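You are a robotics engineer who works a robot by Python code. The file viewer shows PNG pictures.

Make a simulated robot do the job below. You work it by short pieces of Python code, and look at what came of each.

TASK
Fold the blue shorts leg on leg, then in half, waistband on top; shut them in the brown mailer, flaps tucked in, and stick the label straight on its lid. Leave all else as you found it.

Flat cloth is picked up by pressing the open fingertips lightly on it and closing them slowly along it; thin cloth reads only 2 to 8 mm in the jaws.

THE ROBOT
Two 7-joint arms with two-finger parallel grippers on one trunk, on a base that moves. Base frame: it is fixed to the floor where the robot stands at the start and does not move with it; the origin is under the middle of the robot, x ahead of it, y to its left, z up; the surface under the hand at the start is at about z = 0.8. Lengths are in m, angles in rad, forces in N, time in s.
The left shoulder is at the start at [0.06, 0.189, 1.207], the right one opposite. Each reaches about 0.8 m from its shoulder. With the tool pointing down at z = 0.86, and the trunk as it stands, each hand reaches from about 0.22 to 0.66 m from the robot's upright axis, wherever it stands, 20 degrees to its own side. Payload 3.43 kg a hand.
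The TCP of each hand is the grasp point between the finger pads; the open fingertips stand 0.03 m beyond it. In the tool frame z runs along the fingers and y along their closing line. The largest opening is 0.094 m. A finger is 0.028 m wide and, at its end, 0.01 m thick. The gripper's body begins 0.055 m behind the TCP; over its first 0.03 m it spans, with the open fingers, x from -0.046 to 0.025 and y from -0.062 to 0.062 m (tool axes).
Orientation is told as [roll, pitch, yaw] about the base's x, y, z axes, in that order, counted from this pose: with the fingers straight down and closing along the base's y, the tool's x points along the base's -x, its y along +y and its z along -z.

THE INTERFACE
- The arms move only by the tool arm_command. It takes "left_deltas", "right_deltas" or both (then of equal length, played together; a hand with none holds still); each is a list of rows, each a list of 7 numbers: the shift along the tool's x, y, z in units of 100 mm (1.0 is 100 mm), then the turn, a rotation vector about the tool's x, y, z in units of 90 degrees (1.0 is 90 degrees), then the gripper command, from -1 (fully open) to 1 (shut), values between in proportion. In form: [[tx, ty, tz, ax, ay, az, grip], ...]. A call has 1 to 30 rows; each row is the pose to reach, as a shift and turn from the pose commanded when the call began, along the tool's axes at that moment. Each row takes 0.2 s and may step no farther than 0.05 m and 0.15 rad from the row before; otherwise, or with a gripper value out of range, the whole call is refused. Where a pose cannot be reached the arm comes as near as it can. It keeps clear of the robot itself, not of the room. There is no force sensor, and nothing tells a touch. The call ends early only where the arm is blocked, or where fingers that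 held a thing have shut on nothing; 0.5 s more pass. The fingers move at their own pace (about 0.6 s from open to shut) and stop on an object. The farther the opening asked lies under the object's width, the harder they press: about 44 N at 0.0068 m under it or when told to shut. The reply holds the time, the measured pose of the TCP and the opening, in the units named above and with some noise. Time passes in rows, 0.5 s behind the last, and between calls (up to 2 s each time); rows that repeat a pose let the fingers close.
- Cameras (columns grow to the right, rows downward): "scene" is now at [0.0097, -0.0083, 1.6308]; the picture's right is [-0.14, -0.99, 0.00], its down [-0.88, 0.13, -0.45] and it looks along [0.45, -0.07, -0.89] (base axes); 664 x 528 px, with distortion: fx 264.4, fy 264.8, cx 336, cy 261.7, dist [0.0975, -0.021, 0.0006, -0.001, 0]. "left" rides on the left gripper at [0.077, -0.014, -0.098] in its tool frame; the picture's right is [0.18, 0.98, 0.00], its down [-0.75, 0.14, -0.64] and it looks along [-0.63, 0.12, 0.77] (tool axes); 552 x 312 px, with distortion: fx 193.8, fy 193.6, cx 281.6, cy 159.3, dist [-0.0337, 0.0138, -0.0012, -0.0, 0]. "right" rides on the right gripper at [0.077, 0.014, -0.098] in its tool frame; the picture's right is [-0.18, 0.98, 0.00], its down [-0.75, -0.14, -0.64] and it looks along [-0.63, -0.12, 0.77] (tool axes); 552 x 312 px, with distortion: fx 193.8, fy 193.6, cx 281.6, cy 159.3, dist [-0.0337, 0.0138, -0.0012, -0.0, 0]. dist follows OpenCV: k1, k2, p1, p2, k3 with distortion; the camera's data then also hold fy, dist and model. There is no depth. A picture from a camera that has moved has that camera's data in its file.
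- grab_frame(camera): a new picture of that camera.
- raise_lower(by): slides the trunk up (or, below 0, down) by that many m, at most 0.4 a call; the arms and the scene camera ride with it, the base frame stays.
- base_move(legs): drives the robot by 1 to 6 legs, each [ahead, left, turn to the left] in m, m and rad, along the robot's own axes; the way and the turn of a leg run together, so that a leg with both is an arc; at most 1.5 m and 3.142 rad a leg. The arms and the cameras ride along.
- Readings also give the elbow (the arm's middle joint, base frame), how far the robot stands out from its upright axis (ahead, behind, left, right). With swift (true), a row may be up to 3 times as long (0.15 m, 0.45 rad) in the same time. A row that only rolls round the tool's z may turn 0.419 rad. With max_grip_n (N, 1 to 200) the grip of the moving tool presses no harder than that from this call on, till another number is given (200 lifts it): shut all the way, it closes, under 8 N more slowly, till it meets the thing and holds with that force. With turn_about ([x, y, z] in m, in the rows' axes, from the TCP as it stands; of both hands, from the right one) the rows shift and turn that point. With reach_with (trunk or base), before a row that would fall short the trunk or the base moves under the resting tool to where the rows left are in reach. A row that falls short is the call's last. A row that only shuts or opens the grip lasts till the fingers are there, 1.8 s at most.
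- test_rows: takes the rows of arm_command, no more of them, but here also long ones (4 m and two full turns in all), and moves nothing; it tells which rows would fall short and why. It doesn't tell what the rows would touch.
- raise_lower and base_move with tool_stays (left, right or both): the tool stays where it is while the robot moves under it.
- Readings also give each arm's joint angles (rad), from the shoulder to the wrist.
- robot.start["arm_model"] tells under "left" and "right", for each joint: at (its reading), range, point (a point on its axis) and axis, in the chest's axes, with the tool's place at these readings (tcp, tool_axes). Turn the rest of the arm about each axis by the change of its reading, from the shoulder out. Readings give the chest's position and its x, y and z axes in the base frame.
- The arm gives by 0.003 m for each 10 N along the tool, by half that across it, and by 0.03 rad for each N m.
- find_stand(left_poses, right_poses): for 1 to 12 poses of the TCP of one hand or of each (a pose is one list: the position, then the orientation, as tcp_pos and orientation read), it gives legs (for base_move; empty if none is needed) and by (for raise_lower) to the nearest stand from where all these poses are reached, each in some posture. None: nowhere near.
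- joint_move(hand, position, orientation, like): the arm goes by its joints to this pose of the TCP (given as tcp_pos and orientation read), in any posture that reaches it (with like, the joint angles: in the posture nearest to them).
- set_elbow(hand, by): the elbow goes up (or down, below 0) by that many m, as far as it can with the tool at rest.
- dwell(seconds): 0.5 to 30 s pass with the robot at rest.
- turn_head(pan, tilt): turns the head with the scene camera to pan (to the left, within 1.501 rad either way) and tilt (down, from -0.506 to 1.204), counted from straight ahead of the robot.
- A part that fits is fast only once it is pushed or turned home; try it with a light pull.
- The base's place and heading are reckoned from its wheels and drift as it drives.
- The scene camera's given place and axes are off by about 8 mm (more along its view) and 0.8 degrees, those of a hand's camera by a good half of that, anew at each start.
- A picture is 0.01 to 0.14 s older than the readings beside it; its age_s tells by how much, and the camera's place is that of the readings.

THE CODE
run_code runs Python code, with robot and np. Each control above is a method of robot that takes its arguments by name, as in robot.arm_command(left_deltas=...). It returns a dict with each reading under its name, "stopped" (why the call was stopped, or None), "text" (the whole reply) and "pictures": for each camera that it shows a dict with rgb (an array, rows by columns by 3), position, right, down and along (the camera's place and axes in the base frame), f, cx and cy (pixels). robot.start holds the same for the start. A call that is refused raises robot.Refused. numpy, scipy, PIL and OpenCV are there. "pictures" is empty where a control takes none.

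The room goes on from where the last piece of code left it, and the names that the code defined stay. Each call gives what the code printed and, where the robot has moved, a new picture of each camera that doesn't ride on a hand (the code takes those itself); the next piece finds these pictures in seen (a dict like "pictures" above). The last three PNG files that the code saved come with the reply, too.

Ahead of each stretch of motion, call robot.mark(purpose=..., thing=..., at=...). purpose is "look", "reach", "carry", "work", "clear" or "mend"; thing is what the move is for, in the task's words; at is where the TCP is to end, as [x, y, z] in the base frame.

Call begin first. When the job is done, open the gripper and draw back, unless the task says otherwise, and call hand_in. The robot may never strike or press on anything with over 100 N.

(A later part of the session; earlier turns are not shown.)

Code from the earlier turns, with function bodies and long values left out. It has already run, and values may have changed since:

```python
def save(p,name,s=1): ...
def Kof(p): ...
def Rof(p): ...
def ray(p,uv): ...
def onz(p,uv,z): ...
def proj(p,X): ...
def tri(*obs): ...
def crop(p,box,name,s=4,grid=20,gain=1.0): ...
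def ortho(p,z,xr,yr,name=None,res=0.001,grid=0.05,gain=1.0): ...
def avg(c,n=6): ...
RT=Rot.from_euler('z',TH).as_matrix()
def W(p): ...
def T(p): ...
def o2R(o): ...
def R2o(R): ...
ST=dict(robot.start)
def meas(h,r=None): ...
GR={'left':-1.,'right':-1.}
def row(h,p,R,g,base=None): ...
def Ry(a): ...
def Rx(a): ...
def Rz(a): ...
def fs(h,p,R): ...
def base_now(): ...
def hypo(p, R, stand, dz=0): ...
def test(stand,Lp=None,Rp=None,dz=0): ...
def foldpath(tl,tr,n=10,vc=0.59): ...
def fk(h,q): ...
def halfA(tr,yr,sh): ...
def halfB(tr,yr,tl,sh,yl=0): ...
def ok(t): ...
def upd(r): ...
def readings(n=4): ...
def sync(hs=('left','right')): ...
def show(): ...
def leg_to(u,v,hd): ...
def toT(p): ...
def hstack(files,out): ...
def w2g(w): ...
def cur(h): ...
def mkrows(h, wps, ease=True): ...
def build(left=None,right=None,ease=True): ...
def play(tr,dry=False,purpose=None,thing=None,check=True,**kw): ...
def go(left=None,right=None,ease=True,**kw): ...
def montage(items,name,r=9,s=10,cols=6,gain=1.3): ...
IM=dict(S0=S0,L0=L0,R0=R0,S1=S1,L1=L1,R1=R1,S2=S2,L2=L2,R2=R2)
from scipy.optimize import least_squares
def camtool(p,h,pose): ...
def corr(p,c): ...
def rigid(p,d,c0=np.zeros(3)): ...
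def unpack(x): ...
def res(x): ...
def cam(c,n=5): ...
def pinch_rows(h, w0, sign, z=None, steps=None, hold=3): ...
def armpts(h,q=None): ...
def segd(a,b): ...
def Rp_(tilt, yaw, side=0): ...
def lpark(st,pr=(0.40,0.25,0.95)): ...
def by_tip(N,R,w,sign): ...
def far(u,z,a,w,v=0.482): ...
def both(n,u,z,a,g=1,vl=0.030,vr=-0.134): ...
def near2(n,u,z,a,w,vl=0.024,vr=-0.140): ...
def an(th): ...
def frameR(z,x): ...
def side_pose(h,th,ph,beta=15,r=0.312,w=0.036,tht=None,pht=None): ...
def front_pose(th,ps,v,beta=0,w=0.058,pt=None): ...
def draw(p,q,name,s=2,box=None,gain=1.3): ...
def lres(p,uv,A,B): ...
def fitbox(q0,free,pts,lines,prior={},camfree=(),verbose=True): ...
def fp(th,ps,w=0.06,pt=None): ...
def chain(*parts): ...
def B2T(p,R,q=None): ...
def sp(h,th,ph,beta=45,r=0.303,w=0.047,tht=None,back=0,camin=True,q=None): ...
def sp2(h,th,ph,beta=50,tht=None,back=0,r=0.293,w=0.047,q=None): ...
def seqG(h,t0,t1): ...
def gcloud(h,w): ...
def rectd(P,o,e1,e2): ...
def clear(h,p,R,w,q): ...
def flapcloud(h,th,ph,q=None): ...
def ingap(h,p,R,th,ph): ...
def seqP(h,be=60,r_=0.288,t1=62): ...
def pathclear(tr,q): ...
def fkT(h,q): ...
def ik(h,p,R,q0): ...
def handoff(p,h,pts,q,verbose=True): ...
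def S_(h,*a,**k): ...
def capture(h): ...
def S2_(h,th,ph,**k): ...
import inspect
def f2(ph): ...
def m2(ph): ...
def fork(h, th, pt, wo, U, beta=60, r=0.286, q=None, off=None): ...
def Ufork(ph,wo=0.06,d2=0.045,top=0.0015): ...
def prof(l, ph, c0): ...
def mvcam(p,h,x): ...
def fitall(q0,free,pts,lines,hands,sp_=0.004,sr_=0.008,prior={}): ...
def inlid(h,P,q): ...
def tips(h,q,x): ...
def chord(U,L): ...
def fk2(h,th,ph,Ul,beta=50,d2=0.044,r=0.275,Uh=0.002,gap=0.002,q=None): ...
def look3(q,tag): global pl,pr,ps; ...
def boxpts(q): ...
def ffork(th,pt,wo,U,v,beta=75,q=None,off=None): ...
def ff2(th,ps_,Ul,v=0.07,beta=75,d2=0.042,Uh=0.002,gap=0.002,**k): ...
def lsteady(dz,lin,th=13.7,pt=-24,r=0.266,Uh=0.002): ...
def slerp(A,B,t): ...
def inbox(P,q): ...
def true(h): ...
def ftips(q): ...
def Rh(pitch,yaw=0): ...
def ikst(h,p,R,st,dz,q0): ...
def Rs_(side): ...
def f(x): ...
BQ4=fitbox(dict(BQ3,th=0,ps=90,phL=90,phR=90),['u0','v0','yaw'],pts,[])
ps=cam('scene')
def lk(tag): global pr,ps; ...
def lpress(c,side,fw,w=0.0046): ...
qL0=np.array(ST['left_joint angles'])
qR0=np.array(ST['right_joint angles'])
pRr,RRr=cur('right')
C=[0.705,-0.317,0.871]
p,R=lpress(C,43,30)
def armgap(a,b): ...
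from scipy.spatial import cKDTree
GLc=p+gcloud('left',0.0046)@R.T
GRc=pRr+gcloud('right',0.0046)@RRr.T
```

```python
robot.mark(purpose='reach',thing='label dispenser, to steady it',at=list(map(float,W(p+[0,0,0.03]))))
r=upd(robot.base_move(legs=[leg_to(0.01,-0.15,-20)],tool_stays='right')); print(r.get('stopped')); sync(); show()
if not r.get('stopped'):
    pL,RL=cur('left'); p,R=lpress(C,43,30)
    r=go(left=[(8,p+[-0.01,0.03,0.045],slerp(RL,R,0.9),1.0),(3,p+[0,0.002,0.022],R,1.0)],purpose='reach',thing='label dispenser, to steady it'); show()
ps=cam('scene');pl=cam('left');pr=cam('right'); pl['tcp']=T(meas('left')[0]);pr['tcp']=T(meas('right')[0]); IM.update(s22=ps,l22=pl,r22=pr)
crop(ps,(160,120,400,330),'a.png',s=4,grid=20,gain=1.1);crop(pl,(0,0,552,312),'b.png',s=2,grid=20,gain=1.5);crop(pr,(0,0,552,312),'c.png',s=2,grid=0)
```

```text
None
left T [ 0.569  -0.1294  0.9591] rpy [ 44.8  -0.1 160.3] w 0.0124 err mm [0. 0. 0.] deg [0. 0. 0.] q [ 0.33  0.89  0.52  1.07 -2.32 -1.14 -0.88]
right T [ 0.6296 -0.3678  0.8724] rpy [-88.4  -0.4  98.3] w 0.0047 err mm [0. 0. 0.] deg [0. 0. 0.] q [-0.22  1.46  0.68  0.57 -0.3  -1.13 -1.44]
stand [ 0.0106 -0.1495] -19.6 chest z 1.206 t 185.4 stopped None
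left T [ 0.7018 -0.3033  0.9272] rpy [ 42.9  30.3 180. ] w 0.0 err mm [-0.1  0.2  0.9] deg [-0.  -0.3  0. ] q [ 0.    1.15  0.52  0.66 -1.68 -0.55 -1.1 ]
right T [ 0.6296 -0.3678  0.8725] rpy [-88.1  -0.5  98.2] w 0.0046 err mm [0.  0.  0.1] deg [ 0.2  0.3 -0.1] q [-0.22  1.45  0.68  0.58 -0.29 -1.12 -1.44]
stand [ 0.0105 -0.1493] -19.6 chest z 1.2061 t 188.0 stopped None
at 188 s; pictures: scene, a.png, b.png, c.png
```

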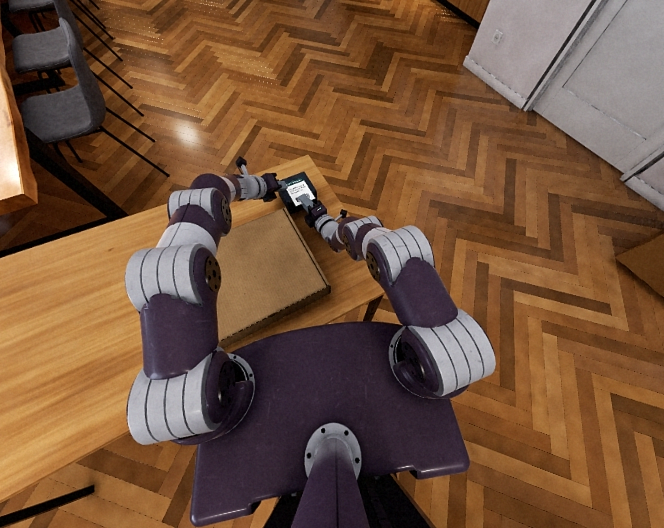

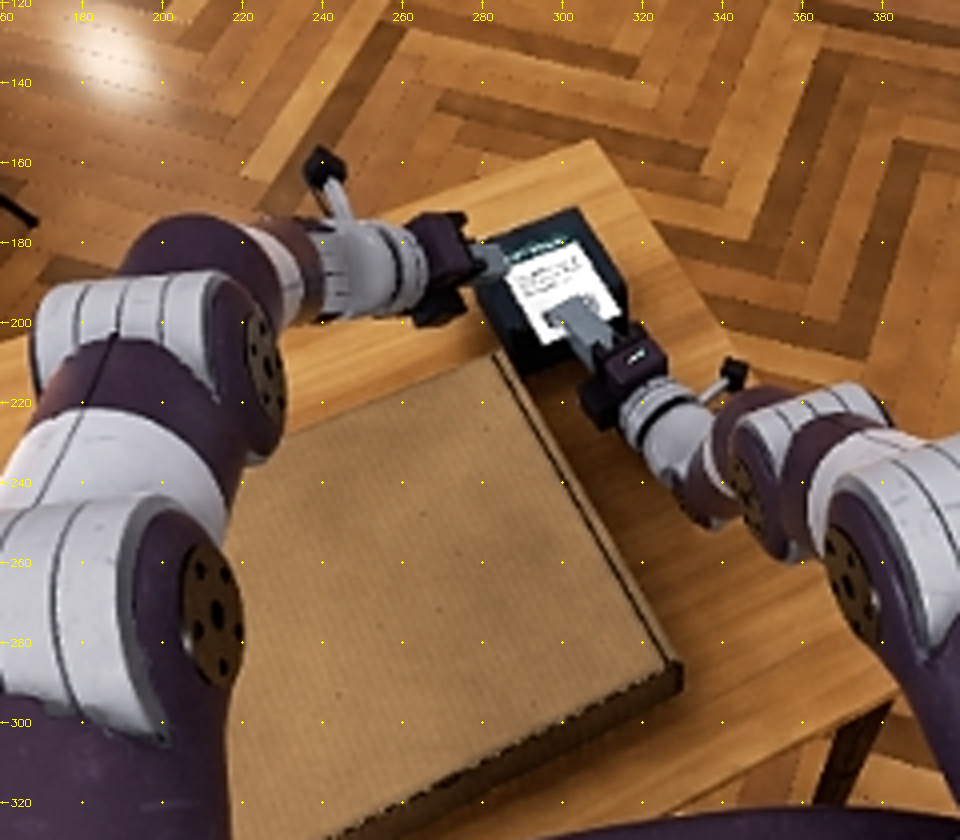

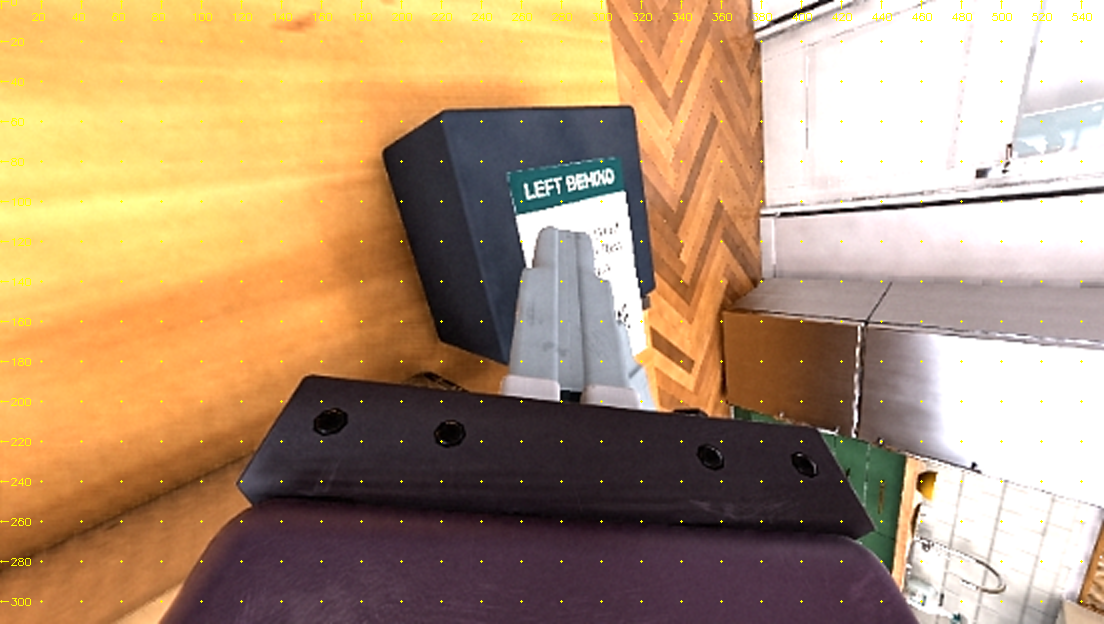

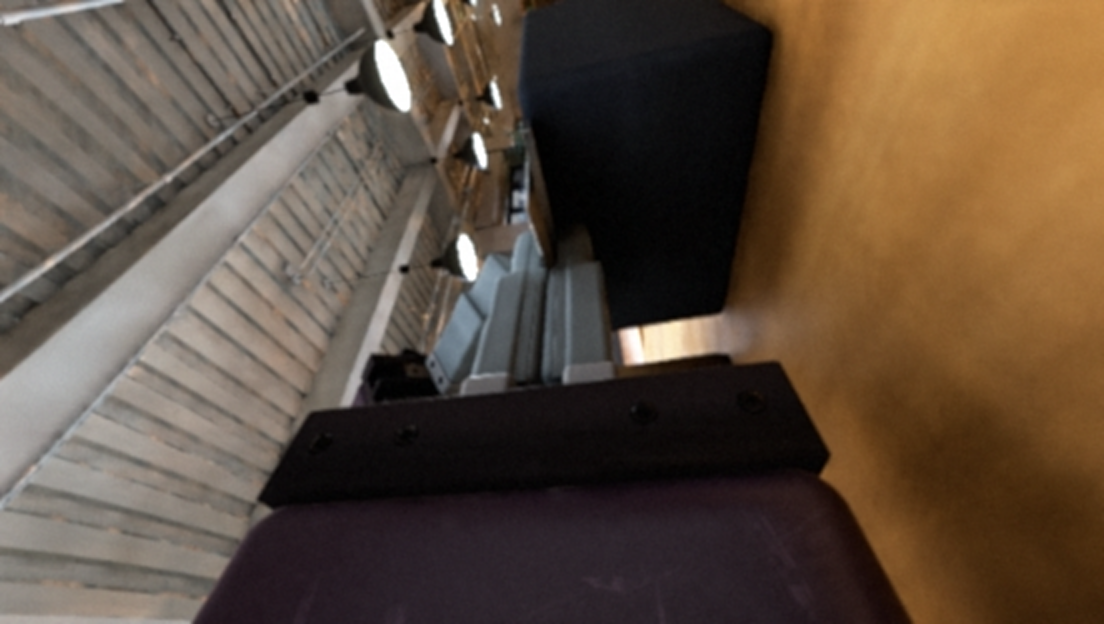

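```python
uvs={'labFL':(252.7,86),'labFR':(309,78),'WL':(257,107),'WR':(311.5,95),'tFL':(221.5,56),'tFR':(317,53),'bFL':(191,75),'bNL':(220,171),'NR':(323,175)}
def mdl(x):
    c=x[:3];R=Rz(x[3]);hw,uf,L=x[4],x[5],x[6]
    m={'labFL':(L,0.04,0),'labFR':(L,-0.04,0),'WL':(0.0985,0.04,0),'WR':(0.0985,-0.04,0),'NR':(0,-0.04,0),'tFL':(uf-0.001,hw-0.001,-0.002),'tFR':(uf-0.001,-hw+0.001,-0.002),'bFL':(uf,hw,-0.075),'bNL':(0.036,hw,-0.075)}
    return {k:c+R@np.array(v) for k,v in m.items()}
def f(x):
    m=mdl(x); return np.concatenate([proj(pl,m[k])[0]-uvs[k] for k in uvs])
s_=least_squares(f,[0.64,-0.3675,0.871,0,0.06,0.143,0.12],x_scale=[.003,.003,.003,1,.003,.003,.003]); print(s_.x.round(4),s_.fun.round(1)); xb=s_.x
crop(pl,(180,40,340,200),'b.png',s=6,grid=10,gain=1.3)
```

```text
[ 0.6323 -0.3737  0.8741  0.2258  0.0611  0.1439  0.1175] [-0.7  0.1  1.  -0.   0.   1.3  1.   0.5  0.4 -0.5 -0.7  0.7 -0.9  0.2
 -0.6 -1.4  0.5 -1.2]
at 188 s; pictures: b.png
```

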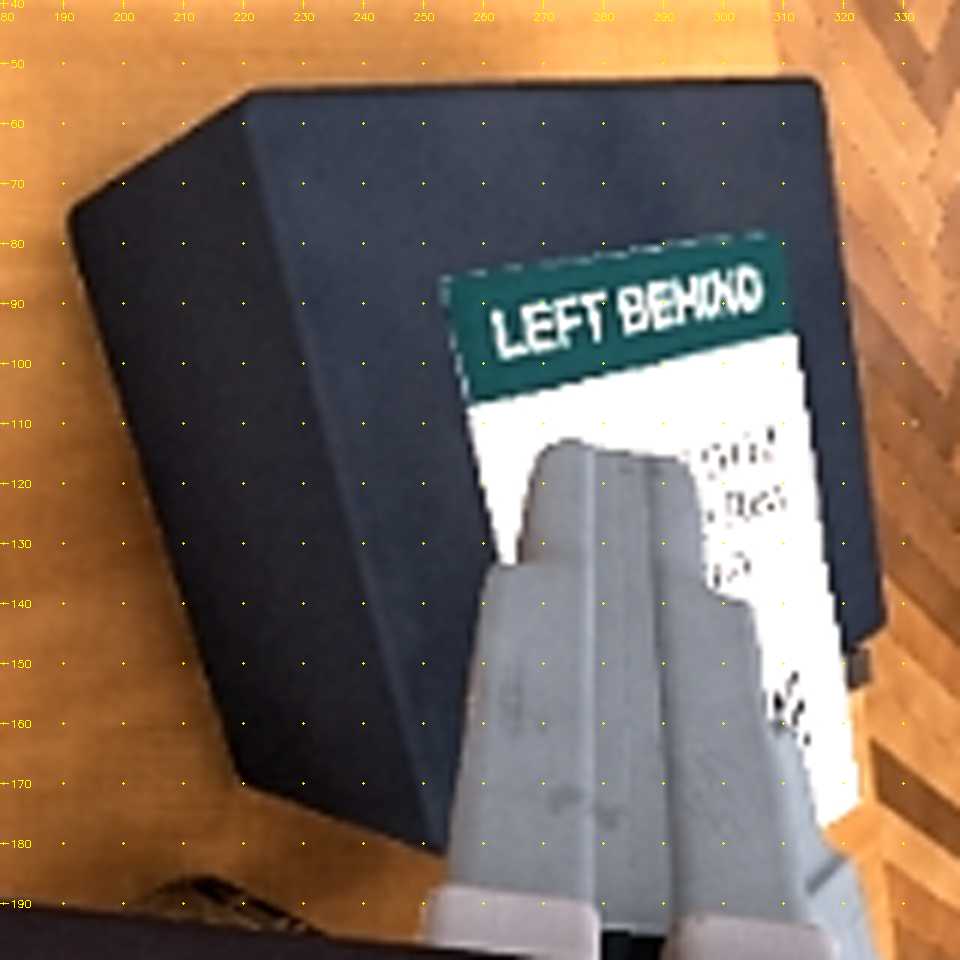

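```python
pp,Rp=lpress([0.697,-0.3225,0.8735],43,30,0.0)
r=go(left=[(4,pp+[0,0,0.003],Rp,1.0),(4,pp+[0,0,-0.012],Rp,1.0)],purpose='work',thing='label dispenser, steadied'); show()
pl=cam('left'); crop(pl,(180,40,380,200),'a.png',s=4,grid=20,gain=1.3)
```

```text
STOPPED stopped in row 8 (left hand): the arm was blocked; the commanded pose is now the measured one time: 190.2
left_tcp_pos: [0.5387, -0.5371, 0.9092]
left_orientation: [0.768, 0.534, 2.782]
left_gripper_width: 0.0
left_joint angles: [-0.009, 1.208, 0.529, 0.611, -1.628, -0.553, -1.145]
left_elbow: [0.353, -0.234, 1.2021]
right_tcp_pos: [0.456, -0.569, 0.8725]
right_orientation: [-1.536, -0.009, 1.349]
right_gripper_width: 0.0046
right_joint angles: [-0.218, 1.463, 0.667, 0.569, -0.297, -1.11, -1.436]
right_elbow: [0.125, -0.4539, 1.1099]
left joints allow a turn about the tool's z of: [2.269, -4.363]
trunk travel left (down, up): [-0.779, 0.211]
robot x, y, heading: [-0.0438, -0.1432, -0.7
left T [ 0.6954 -0.3084  0.9092] rpy [  44.    30.6 -179.6] w 0.0 err mm [ 0.7  1.  15.8] deg [-1.  -0.2 -0.1] q [-0.01  1.21  0.53  0.61 -1.63 -0.55 -1.14]
right T [ 0.6296 -0.3678  0.8725] rpy [-88.   -0.5  98.3] w 0.0046 err mm [0.  0.  0.1] deg [0.2 0.4 0. ] q [-0.22  1.46  0.67  0.57 -0.3  -1.11 -1.44]
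stand [ 0.0104 -0.1494] -19.6 chest z 1.2058 t 190.2 stopped stopped in row 8 (left hand): the arm was blocked; the commanded pose is now the measured one
at 190 s; pictures: scene, a.png
```

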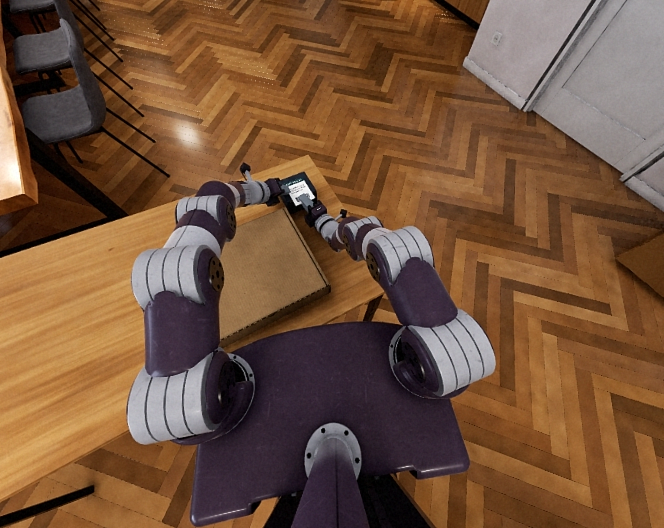

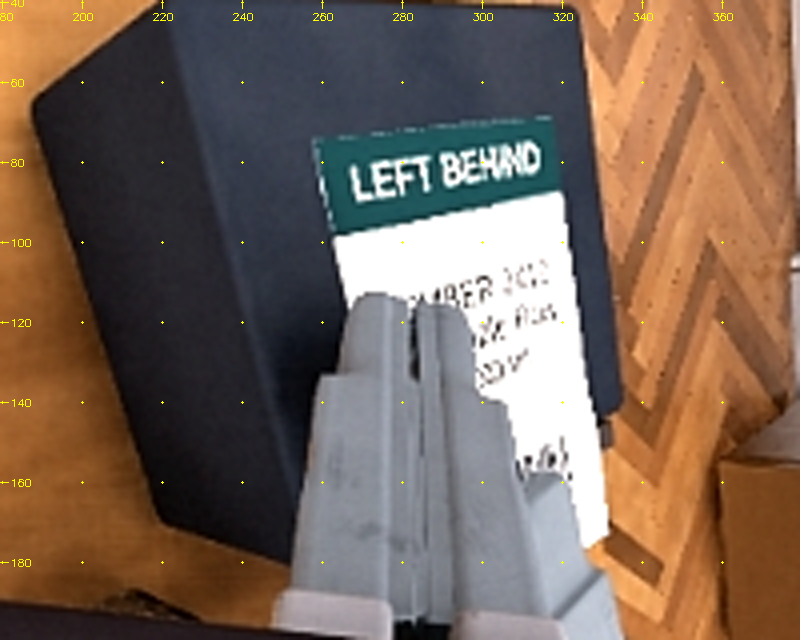

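```python
sync(['left']); GR['left']=1.0
uvs={'labFL':(257.5,74),'labFR':(318,68.5),'WL':(263,98.5),'WR':(320.5,87),'tFR':(324,41),'bFL':(187,65),'bNL':(220,171),'NR':(331,173)}
def f(x):
    m=mdl(np.r_[x,xb[4:]]); return np.concatenate([proj(pl,m[k])[0]-uvs[k] for k in uvs])
s_=least_squares(f,xb[:4],x_scale=[.003,.003,.003,1]); print(s_.x.round(4),s_.fun.round(1))
p,R=cur('left')
for x in (-0.014,0.014):
    for y in (-0.012,0.012): print(x,y,(Rz(s_.x[3]).T@(p+R@np.array([x,y,0.03])-s_.x[:3])).round(4))
print(r['text'][600:1800])
```

```text
[ 0.6326 -0.3741  0.8751  0.3903] [-0.5  0.   0.2 -0.5 -0.3  0.8  0.3  0.3  0.2  1.  -0.5 -0.  -0.2 -1.6
  1.3 -0.4]
-0.014 -0.012 [0.0665 0.0531 0.0013]
-0.014 0.012 [0.058  0.0358 0.0156]
0.014 -0.012 [0.0906 0.0531 0.0155]
0.014 0.012 [0.0821 0.0358 0.0299]
08]
stands out: [0.72, 0.26, 0.26, 0.27]
chest position: [-0.0393, -0.1439, 1.2058]
chest axes: [[0.7613, -0.6484, -0.0013], [0.6484, 0.7613, -0.0002], [0.0012, -0.0007, 1.0]]
head pan, tilt: [-0.143, 1.098]
stopped in row 8 (left hand): the arm was blocked; the commanded pose is now the measured one
at 190 s; pictures: none, as the robot has not moved
```

```python
pLc,RLc=cur('left'); pR0,RR0=cur('right')
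r=go(left=[(3,pLc+[0,0,-0.008],RLc,1.0)],right=[(3,pR0,RR0,1.0),(8,pR0+[-0.011,0,0.008],Ry(1.0)@RR0,1.0)],purpose='work',thing='label',max_grip_n=40); show()
pl=cam('left'); pr=cam('right'); crop(pl,(180,30,380,200),'a.png',s=4,grid=20,gain=1.3); crop(pr,(220,0,420,200),'b.png',s=4,grid=20,gain=1.8)
```

```text
left T [ 0.6957 -0.3079  0.9087] rpy [  44.4   30.9 -179.7] w 0.0 err mm [0.3 0.4 7.5] deg [-0.4 -0.2 -0.3] q [-0.01  1.23  0.52  0.6  -1.63 -0.56 -1.14]
right T [ 0.6193 -0.3686  0.879 ] rpy [-87.2  -0.6  98.3] w 0.0043 err mm [ 0.7 -0.8 -1.4] deg [0.1 0.2 0. ] q [-0.21  1.39  0.72  0.62 -0.3  -1.13 -1.44]
stand [ 0.0105 -0.1493] -19.6 chest z 1.2058 t 193.2 stopped None
at 193 s; pictures: scene, a.png, b.png
```

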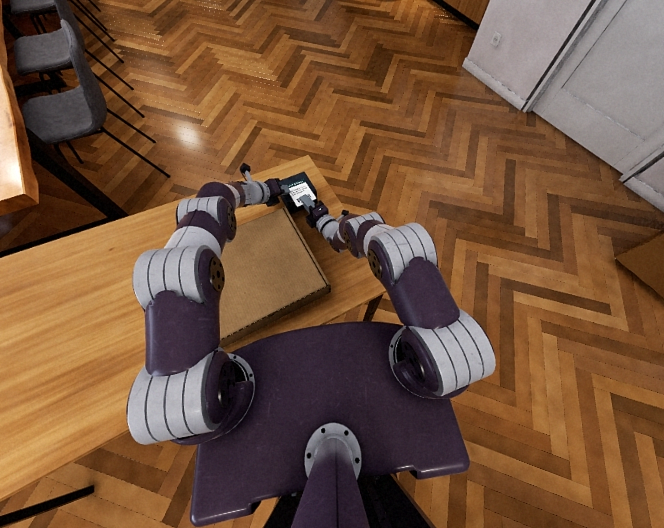

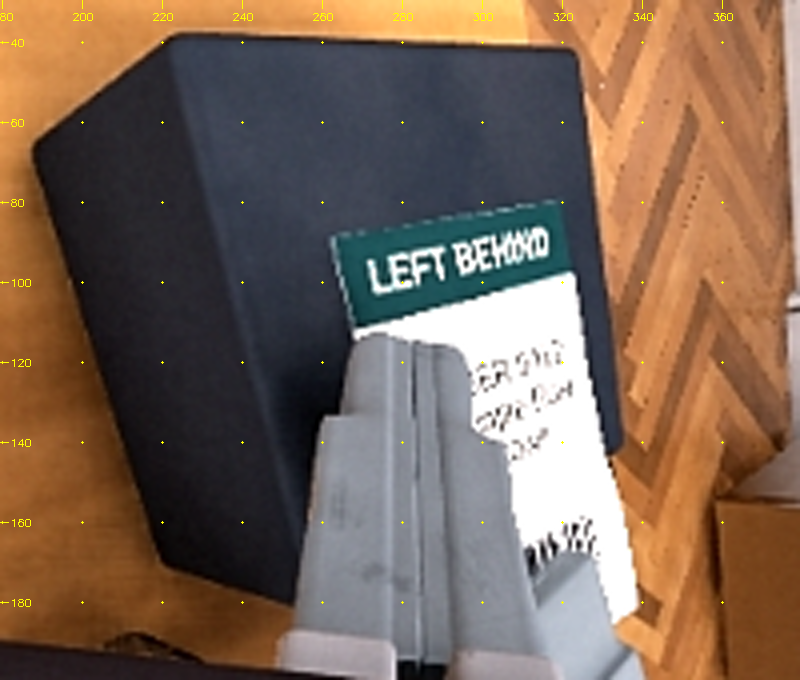

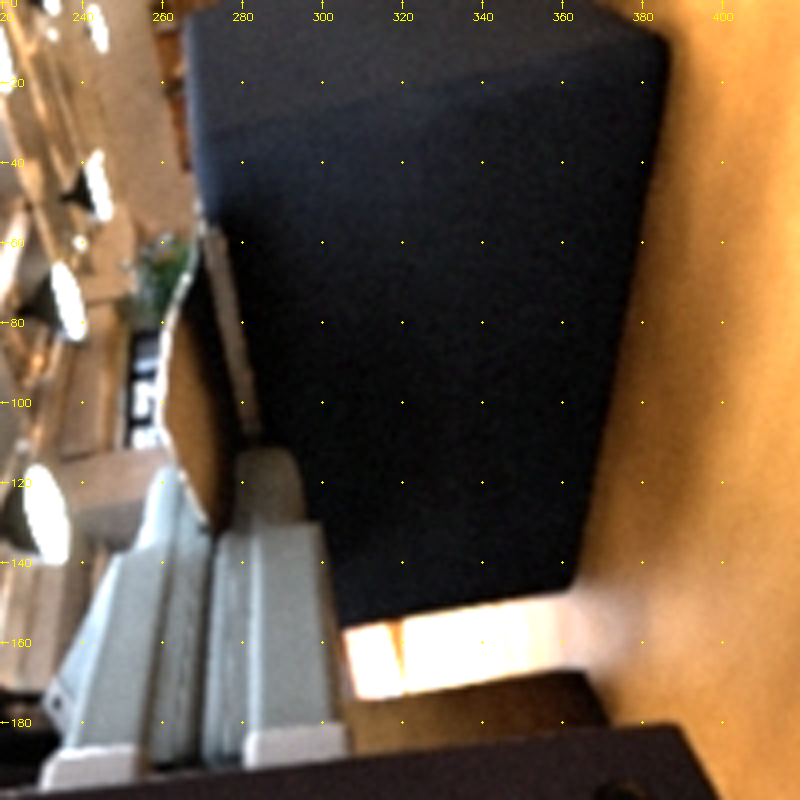

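```python
pLc,RLc=cur('left'); pR0,RR0=cur('right')
r=go(right=[(3,pR0+[-0.002,0,0.003],RR0,1.0),(9,pR0+[-0.05,0,0.085],Rh(2,8),1.0)],left=[(3,pLc+[-0.002,0.008,0.03],RLc,1.0),(9,np.array([0.569,-0.129,0.975]),Rz(-19.6)@Rs_(45),1.0)],purpose='carry',thing='label'); show()
ps=cam('scene');pl=cam('left');pr=cam('right'); pl['tcp']=T(meas('left')[0]);pr['tcp']=T(meas('right')[0]); IM.update(s23=ps,l23=pl,r23=pr)
crop(ps,(240,140,380,260),'a.png',s=7,grid=10,gain=1.0);crop(pl,(0,0,552,312),'b.png',s=2,grid=20,gain=1.1);crop(pr,(180,0,460,220),'c.png',s=4,grid=20,gain=1.3)
```

```text
left T [ 0.5697 -0.1296  0.9738] rpy [ 44.7   0.  160.5] w 0.0 err mm [ 0.7 -0.6 -1.2] deg [ 0.2 -0.2  0.1] q [ 0.33  0.86  0.5   1.08 -2.33 -1.16 -0.85]
right T [ 0.5701 -0.3686  0.9653] rpy [-87.5  -0.1  98. ] w 0.0043 err mm [ 1.4 -0.8 -0.1] deg [0.2 0.5 0. ] q [-0.2   0.86  1.02  1.01 -0.29 -1.29 -1.5 ]
stand [ 0.0105 -0.1493] -19.6 chest z 1.2061 t 196.8 stopped None
at 197 s; pictures: scene, a.png, b.png, c.png
```

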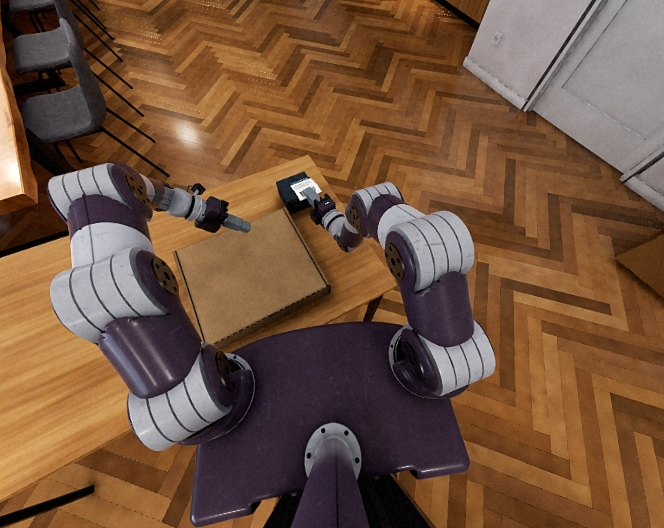

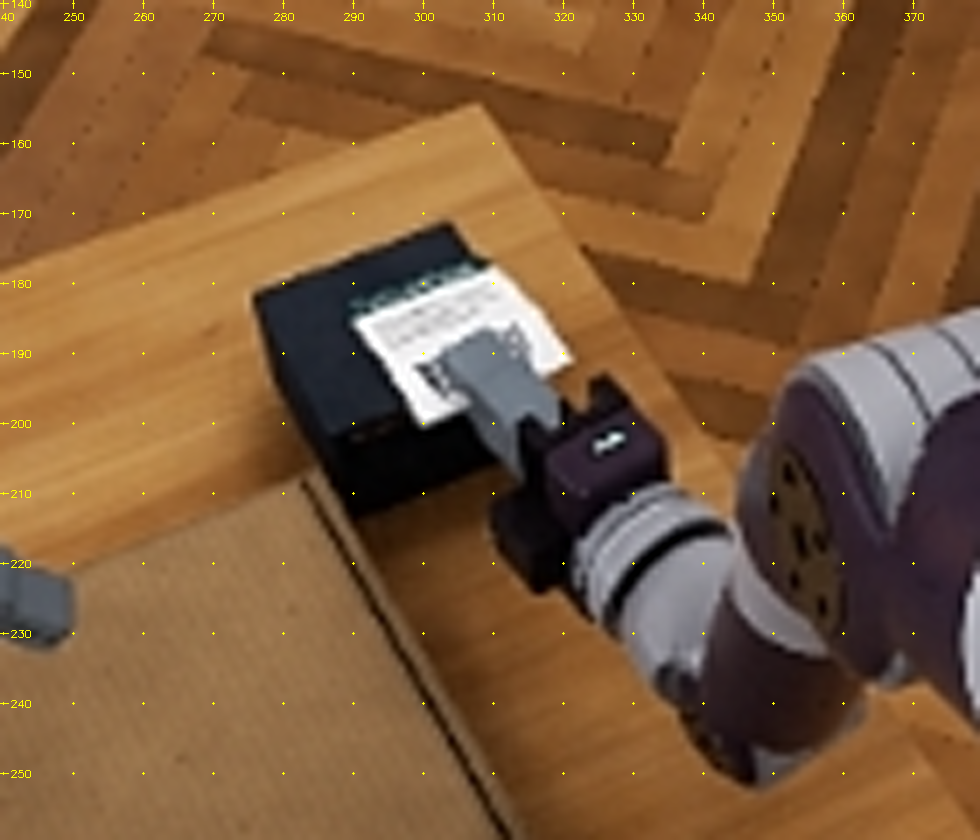

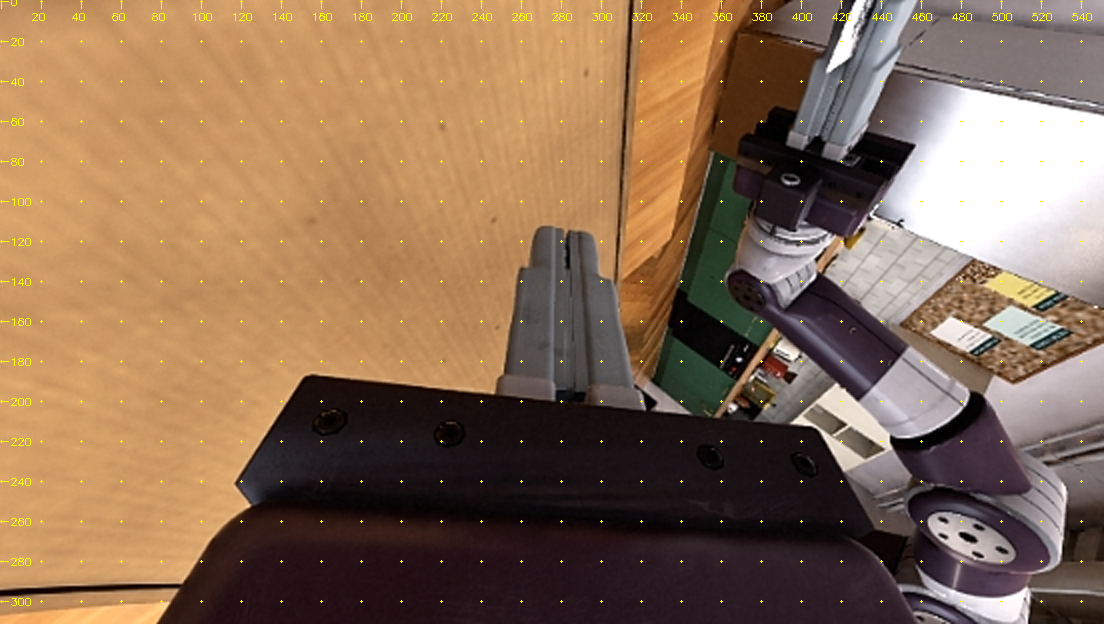

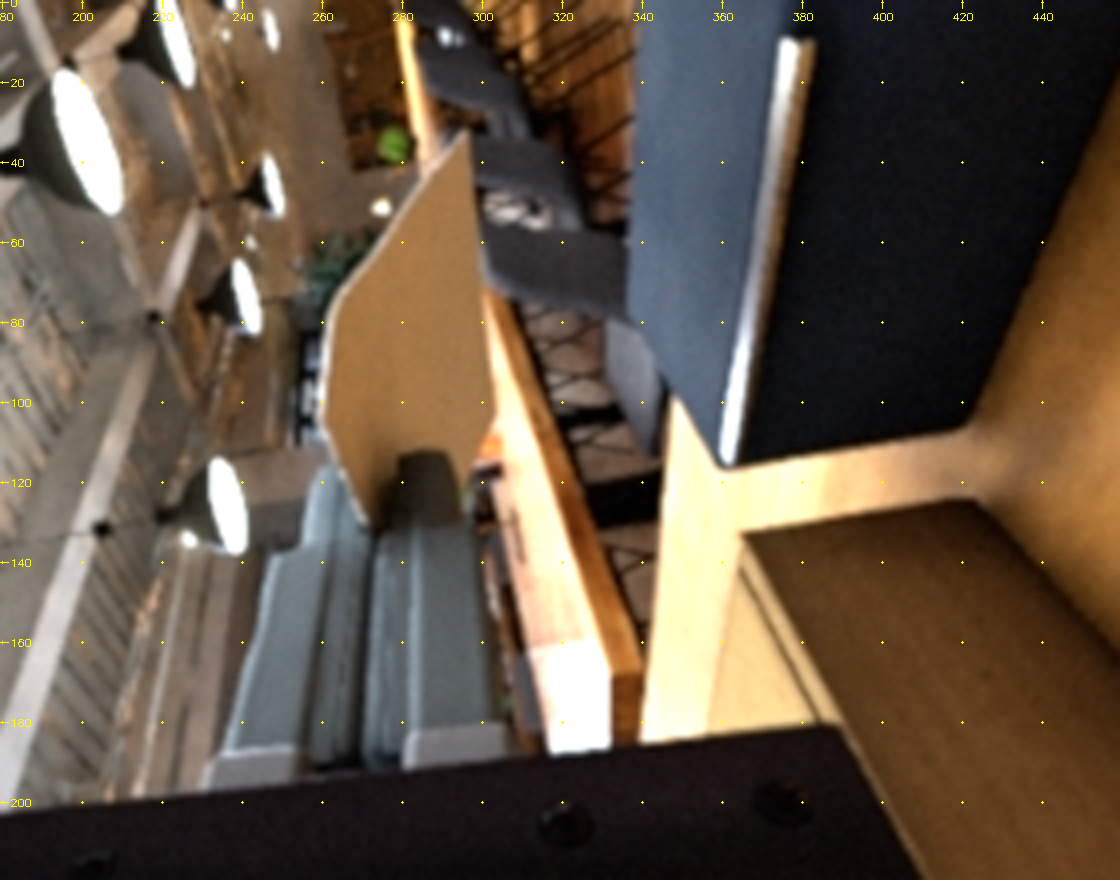

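```python
p,R=meas('right');p=T(p);R=RT.T@R
crop(pr,(245,20,320,140),'c.png',s=8,grid=10,gain=1.3)
# label as four strips hinged across its width, in a frame level at the grip
def labpts(x,p,R):
    # x: near-edge offset (along, across), yaw in the hand, bend angles
    Rl=R@Rh(0,0).T@Rz(x[2]); o=p+R@np.array([0,0,0.03])+Rl@np.array([x[0],x[1],0]); out=[];ang=0;c=o.copy();out.append(c.copy())
    for k in range(4):
        ang+=([0]+list(x[3:6]))[k]; c=c+Rl@np.array([np.cos(np.radians(ang)),0,-np.sin(np.radians(ang))])*0.1175/4; out.append(c.copy())
    out=np.array(out); e=Rl[:,1]*0.04; return out+e,out-e
def f(x):
    Lp,Rp_=labpts(x,p,R); wl=lambda P:P[3]+(P[4]-P[3])*(0.0985-0.0881)/0.0294
    r=[proj(pr,Rp_[4])[0]-(296,32),proj(pr,Lp[4])[0]-(303,104),proj(pr,Rp_[0])[0]-(260,104.5),proj(pr,Rp_[1])[0]-(262,76)]
    d=x[6:8]
    r+=[proj(ps,a)[0]+d-b for a,b in [(Lp[0],(299.3,200.5)),(Rp_[0],(321.5,190.7)),(wl(Lp),(290,185.3)),(wl(Rp_),(310,177.5))]]
    return np.r_[np.concatenate(r),(x[3:6]-[20,10,4])/8,d/3]
s_=least_squares(f,[-0.02,0,-8,20,10,4,0,0],x_scale=[.003,.003,1,3,3,3,1,1]); xl_=s_.x; print(xl_.round(4),s_.fun.round(1)); print(np.round(labpts(xl_,p,R)[1]-p,4))
st=(-0.11,-0.0865,0); qL0=np.array(ST['left_joint angles']);qR0=np.array(ST['right_joint angles'])
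Rpl=Rh(12,8); tip=np.array([0.386,-0.102,0.886]); Pr=[(tip-0.03*Rpl[:,2]+[0.01,0,0.06],Rpl),(tip-0.03*Rpl[:,2],Rpl),(tip-0.03*Rpl[:,2]+[-0.035,0,0.006],Rpl),(tip-0.03*Rpl[:,2]+[-0.035,-0.12,0.06],Rh(20,25))]
Pl=[lpress([u,-0.102,0.868],45,0) for u in (0.46,0.37)]
print(ok(test(st,Rp=Pr)),ok(test(st,Lp=Pl)))
for a in Pl:
    for b in Pr[1:]:
        qa,ea=ikst('left',*a,st,0,qL0);qb,eb=ikst('right',*b,st,0,qR0); print(qa.round(2),round(ea,3),qb.round(2),round(eb,3),round(armgap(qa,qb),3))
```

```text
[-0.0356 -0.0056 -7.7588 13.8665  4.2729 -0.9168 -2.2283 -2.2291] [-0.8 -2.8  0.8  2.6  1.6 -0.9  2.   1.   0.5 -0.   0.8  0.7 -1.2  0.
  0.1 -0.4 -0.8 -0.7 -0.6 -0.7 -0.7]
[[-0.0057 -0.0416  0.0004]
 [ 0.0237 -0.0414 -0.0009]
 [ 0.0519 -0.0414 -0.0091]
 [ 0.0794 -0.0413 -0.0195]
 [ 0.107  -0.0412 -0.0294]]
ok ok
[-0.1   1.28  0.33  0.76 -2.14 -0.99 -0.58] 0.0 [-0.59  0.84  1.22  1.19  0.45 -1.46 -1.52] 0.001 0.223
[-0.1   1.28  0.33  0.76 -2.14 -0.99 -0.58] 0.0 [-0.68  0.78  1.28  1.27  0.53 -1.52 -1.47] 0.001 0.212
[-0.1   1.28  0.33  0.76 -2.14 -0.99 -0.58] 0.0 [ 0.18  0.45  1.26  1.66 -0.58 -1.4  -1.7 ] 0.0 0.376
[-0.12  0.9   0.68  1.1  -1.91 -0.84 -0.93] 0.0 [-0.59  0.84  1.22  1.19  0.45 -1.46 -1.52] 0.001 0.218
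[-0.12  0.9   0.68  1.1  -1.91 -0.84 -0.93] 0.0 [-0.68  0.78  1.28  1.27  0.53 -1.52 -1.47] 0.001 0.218
[-0.12  0.9   0.68  1.1  -1.91 -0.84 -0.93] 0.0 [ 0.18  0.45  1.26  1.66 -0.58 -1.4  -1.7 ] 0.0 0.336
at 197 s; pictures: scene, c.png
```

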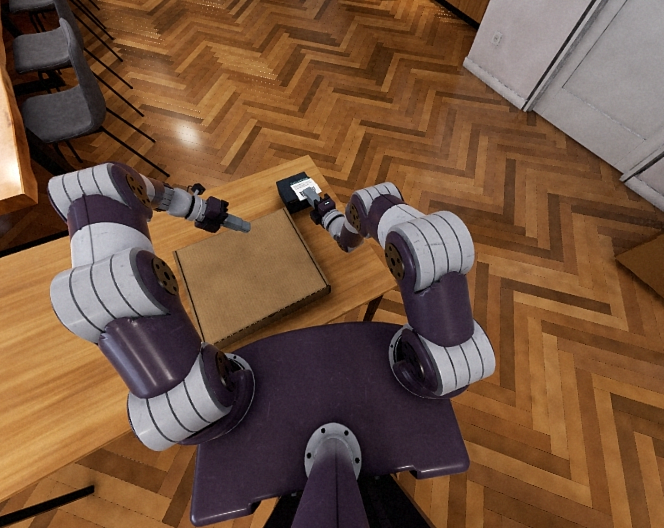

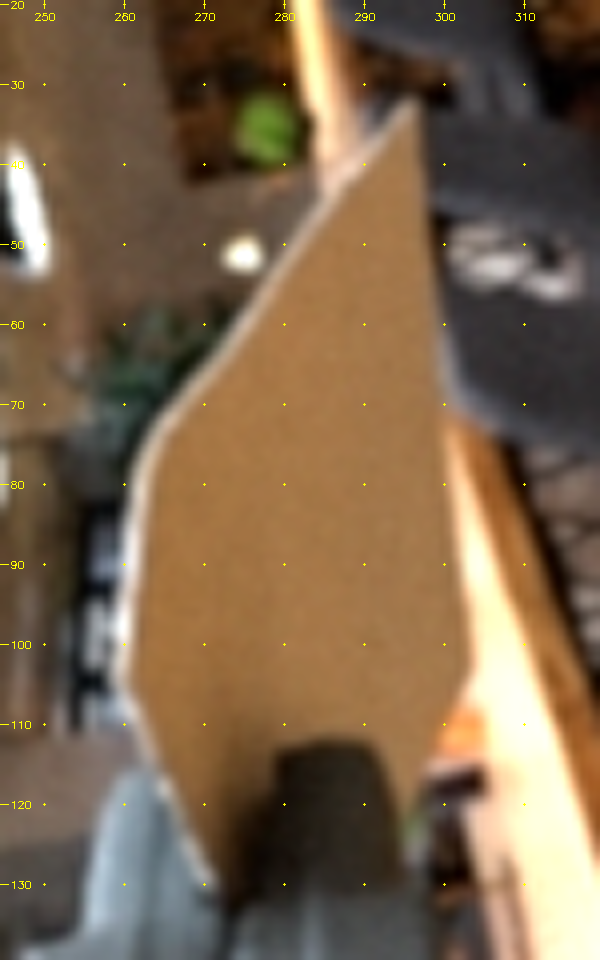

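```python
robot.mark(purpose='carry',thing='label',at=list(map(float,W([0.365,-0.102,0.93]))))
r=upd(robot.base_move(legs=[leg_to(-0.11,-0.0865,0)])); print(r.get('stopped')); sync(); show()
if not r.get('stopped'):
    Rpl=Rh(10,8); pR0,RR0=cur('right'); tgt=np.array([0.392,-0.098,0.932])-0.03*Rpl[:,2]
    pw,Rw=lpress([0.455,-0.02,0.915],45,0,0)
    r=go(right=[(8,np.r_[tgt[:2]+[0.015,0],0.958],slerp(RR0,Rpl,0.9),1.0),(4,tgt,Rpl,1.0)],left=[(12,pw,Rw,1.0)],purpose='carry',thing='label'); show()
ps=cam('scene',8);pl=cam('left');pr=cam('right'); pl['tcp']=T(meas('left')[0]);pr['tcp']=T(meas('right')[0]); IM.update(s24=ps,l24=pl,r24=pr)
crop(ps,(240,160,400,300),'a.png',s=6,grid=10,gain=1.0);crop(pl,(0,0,552,312),'b.png',s=2,grid=20,gain=1.0);crop(pr,(0,0,552,312),'c.png',s=2,grid=20,gain=1.2)
```

```text
None
left T [0.409  0.1179 0.9735] rpy [ 44.8  -0.1 179.8] w 0.0 err mm [0. 0. 0.] deg [0. 0. 0.] q [ 0.33  0.87  0.5   1.08 -2.33 -1.16 -0.86]
right T [ 0.4891 -0.1082  0.9648] rpy [-87.5  -0.1 117.3] w 0.0043 err mm [0. 0. 0.] deg [0. 0. 0.] q [-0.2   0.86  1.02  1.01 -0.3  -1.29 -1.5 ]
stand [-0.1064 -0.0849] -0.2 chest z 1.2058 t 198.9 stopped None
left T [ 0.4689 -0.0061  0.9435] rpy [ 44.9   0.  179.7] w 0.0 err mm [-0.1 -0.2  0.2] deg [ 0.1 -0.  -0.3] q [ 0.07  1.1   0.39  0.87 -2.22 -1.08 -0.65]
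right T [ 0.362  -0.102   0.9374] rpy [-80.2   0.2  97.8] w 0.0043 err mm [-0.8  0.2  0.2] deg [-0.2 -0.2 -0.2] q [-0.6   0.66  1.25  1.29  0.46 -1.46 -1.55]
stand [-0.1064 -0.0849] -0.2 chest z 1.2058 t 201.8 stopped None
at 202 s; pictures: scene, a.png, b.png, c.png
```

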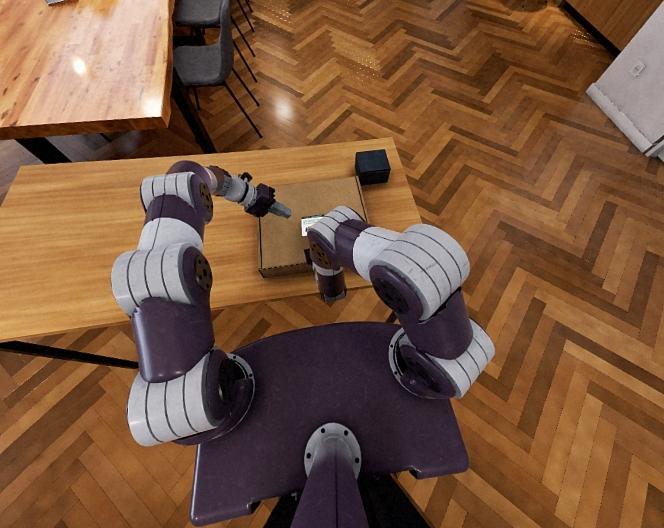

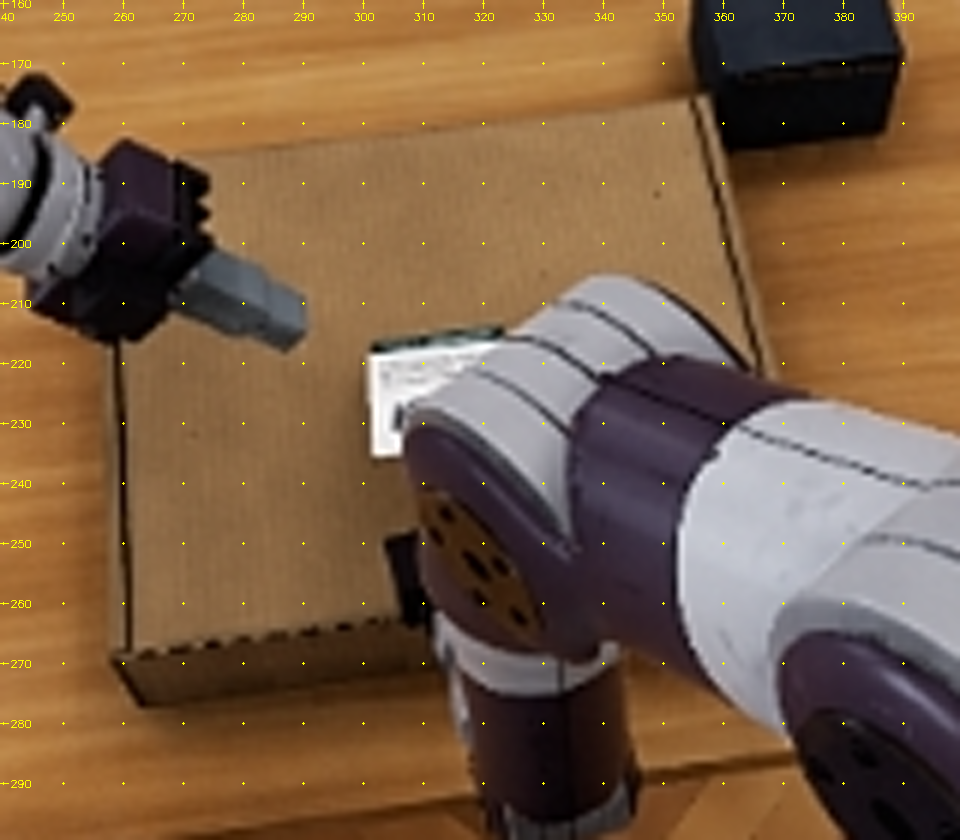

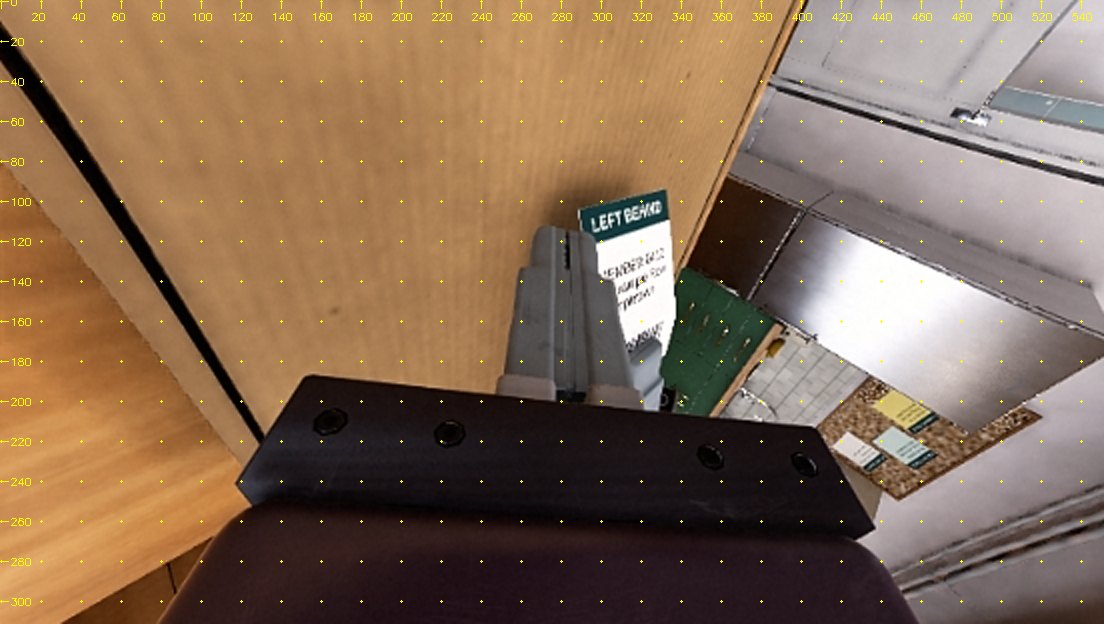

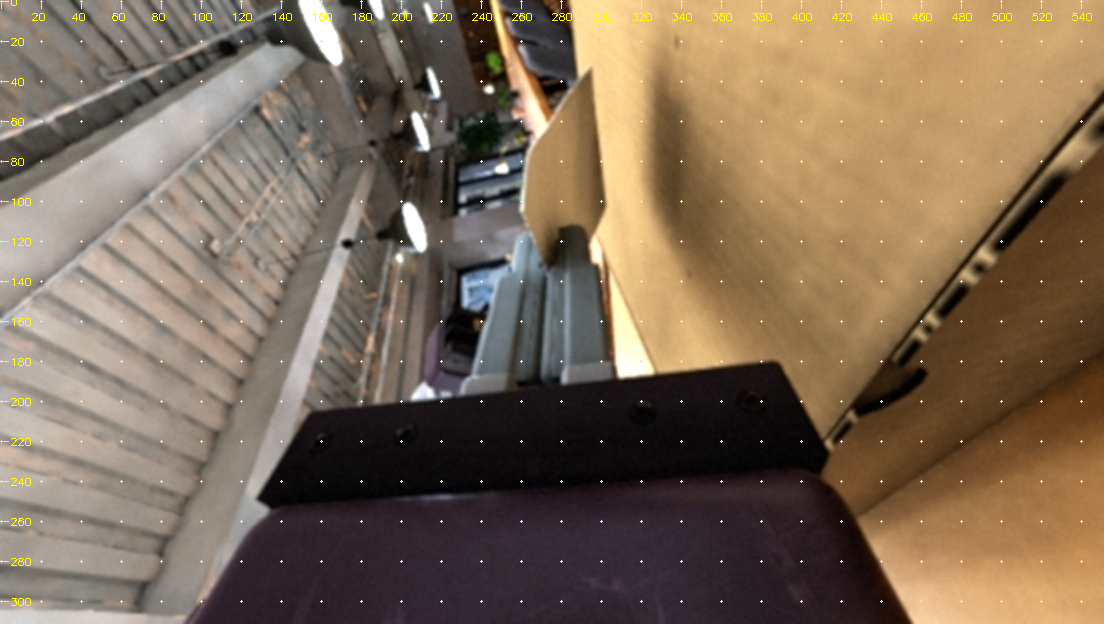

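```python
crop(pl,(280,85,350,190),'b.png',s=9,grid=10,gain=0.9)
crop(ps,(290,205,335,245),'a.png',s=18,grid=5,gain=0.9)
def yawof(c,a,b,z): d=onz(c,b,z)-onz(c,a,z); return round((np.degrees(np.arctan2(d[1],d[0]))+45)%90-45,2),round(np.linalg.norm(d),4)
pts=[('FLtop','s24',(257.8,268.8)),('FLbot','s24',(262.8,277.3)),('BRtop','s24',(357.8,175.2)),('hR','s24',(354.3,175.7))]
lines=[('FLtop','BLtop','s24',[(256.8,218),(257.3,245)]),('FRtop','BRtop','s24',[(363,200),(368.3,221)]),('hL','hR','s24',[(277,184.9),(315,180.3)]),('FLtop','FRtop','s24',[(285,265.7),(305,263.2)])]
BQ5=fitbox(BQ4,['u0','v0','yaw'],pts,lines)
print('left cam: left gap',yawof(pl,(2,20),(128,215),0.866),'right gap',yawof(pl,(401,2),(356,122),0.866))
print('right cam: front',yawof(pr,(550,46),(414,213),0.866),onz(pr,(550,46),0.866),onz(pr,(414,213),0.866))
print('label far edge, left cam',yawof(pl,(288.5,103),(332.5,94),0.89),'scene',yawof(ps,(301,216.5),(323.5,213.8),0.89))
print(tri((pl,(288.5,103)),(pr,(302.5,103)),(ps,(301,216.5))),tri((pl,(332.5,94)),(pr,(295.5,33.5)),(ps,(323.5,213.8))))
```

```text
{'u0': 0.3095, 'v0': -0.1022, 'yaw': 0.4247} cost 3.1 16
[-0.  -0.   0.4  0.7 -0.6  0.9 -0.2  0.7  0.6  0.2 -0.7 -0.9  0.1 -0.5
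  0.9  1.2]
left cam: left gap (np.float64(0.6), np.float64(0.1332)) right gap (np.float64(12.78), np.float64(0.2295))
right cam: front (np.float64(-0.5), np.float64(0.0923)) [ 0.3099 -0.1668  0.866 ] [ 0.3107 -0.0745  0.866 ]
label far edge, left cam (np.float64(-2.66), np.float64(0.085)) scene (np.float64(0.36), np.float64(0.078))
(array([ 0.4714, -0.0642,  0.8949]), array([0.0022, 0.0015, 0.002 ])) (array([ 0.4694, -0.1401,  0.897 ]), array([0.0021, 0.0021, 0.0006]))
at 202 s; pictures: b.png, a.png
```

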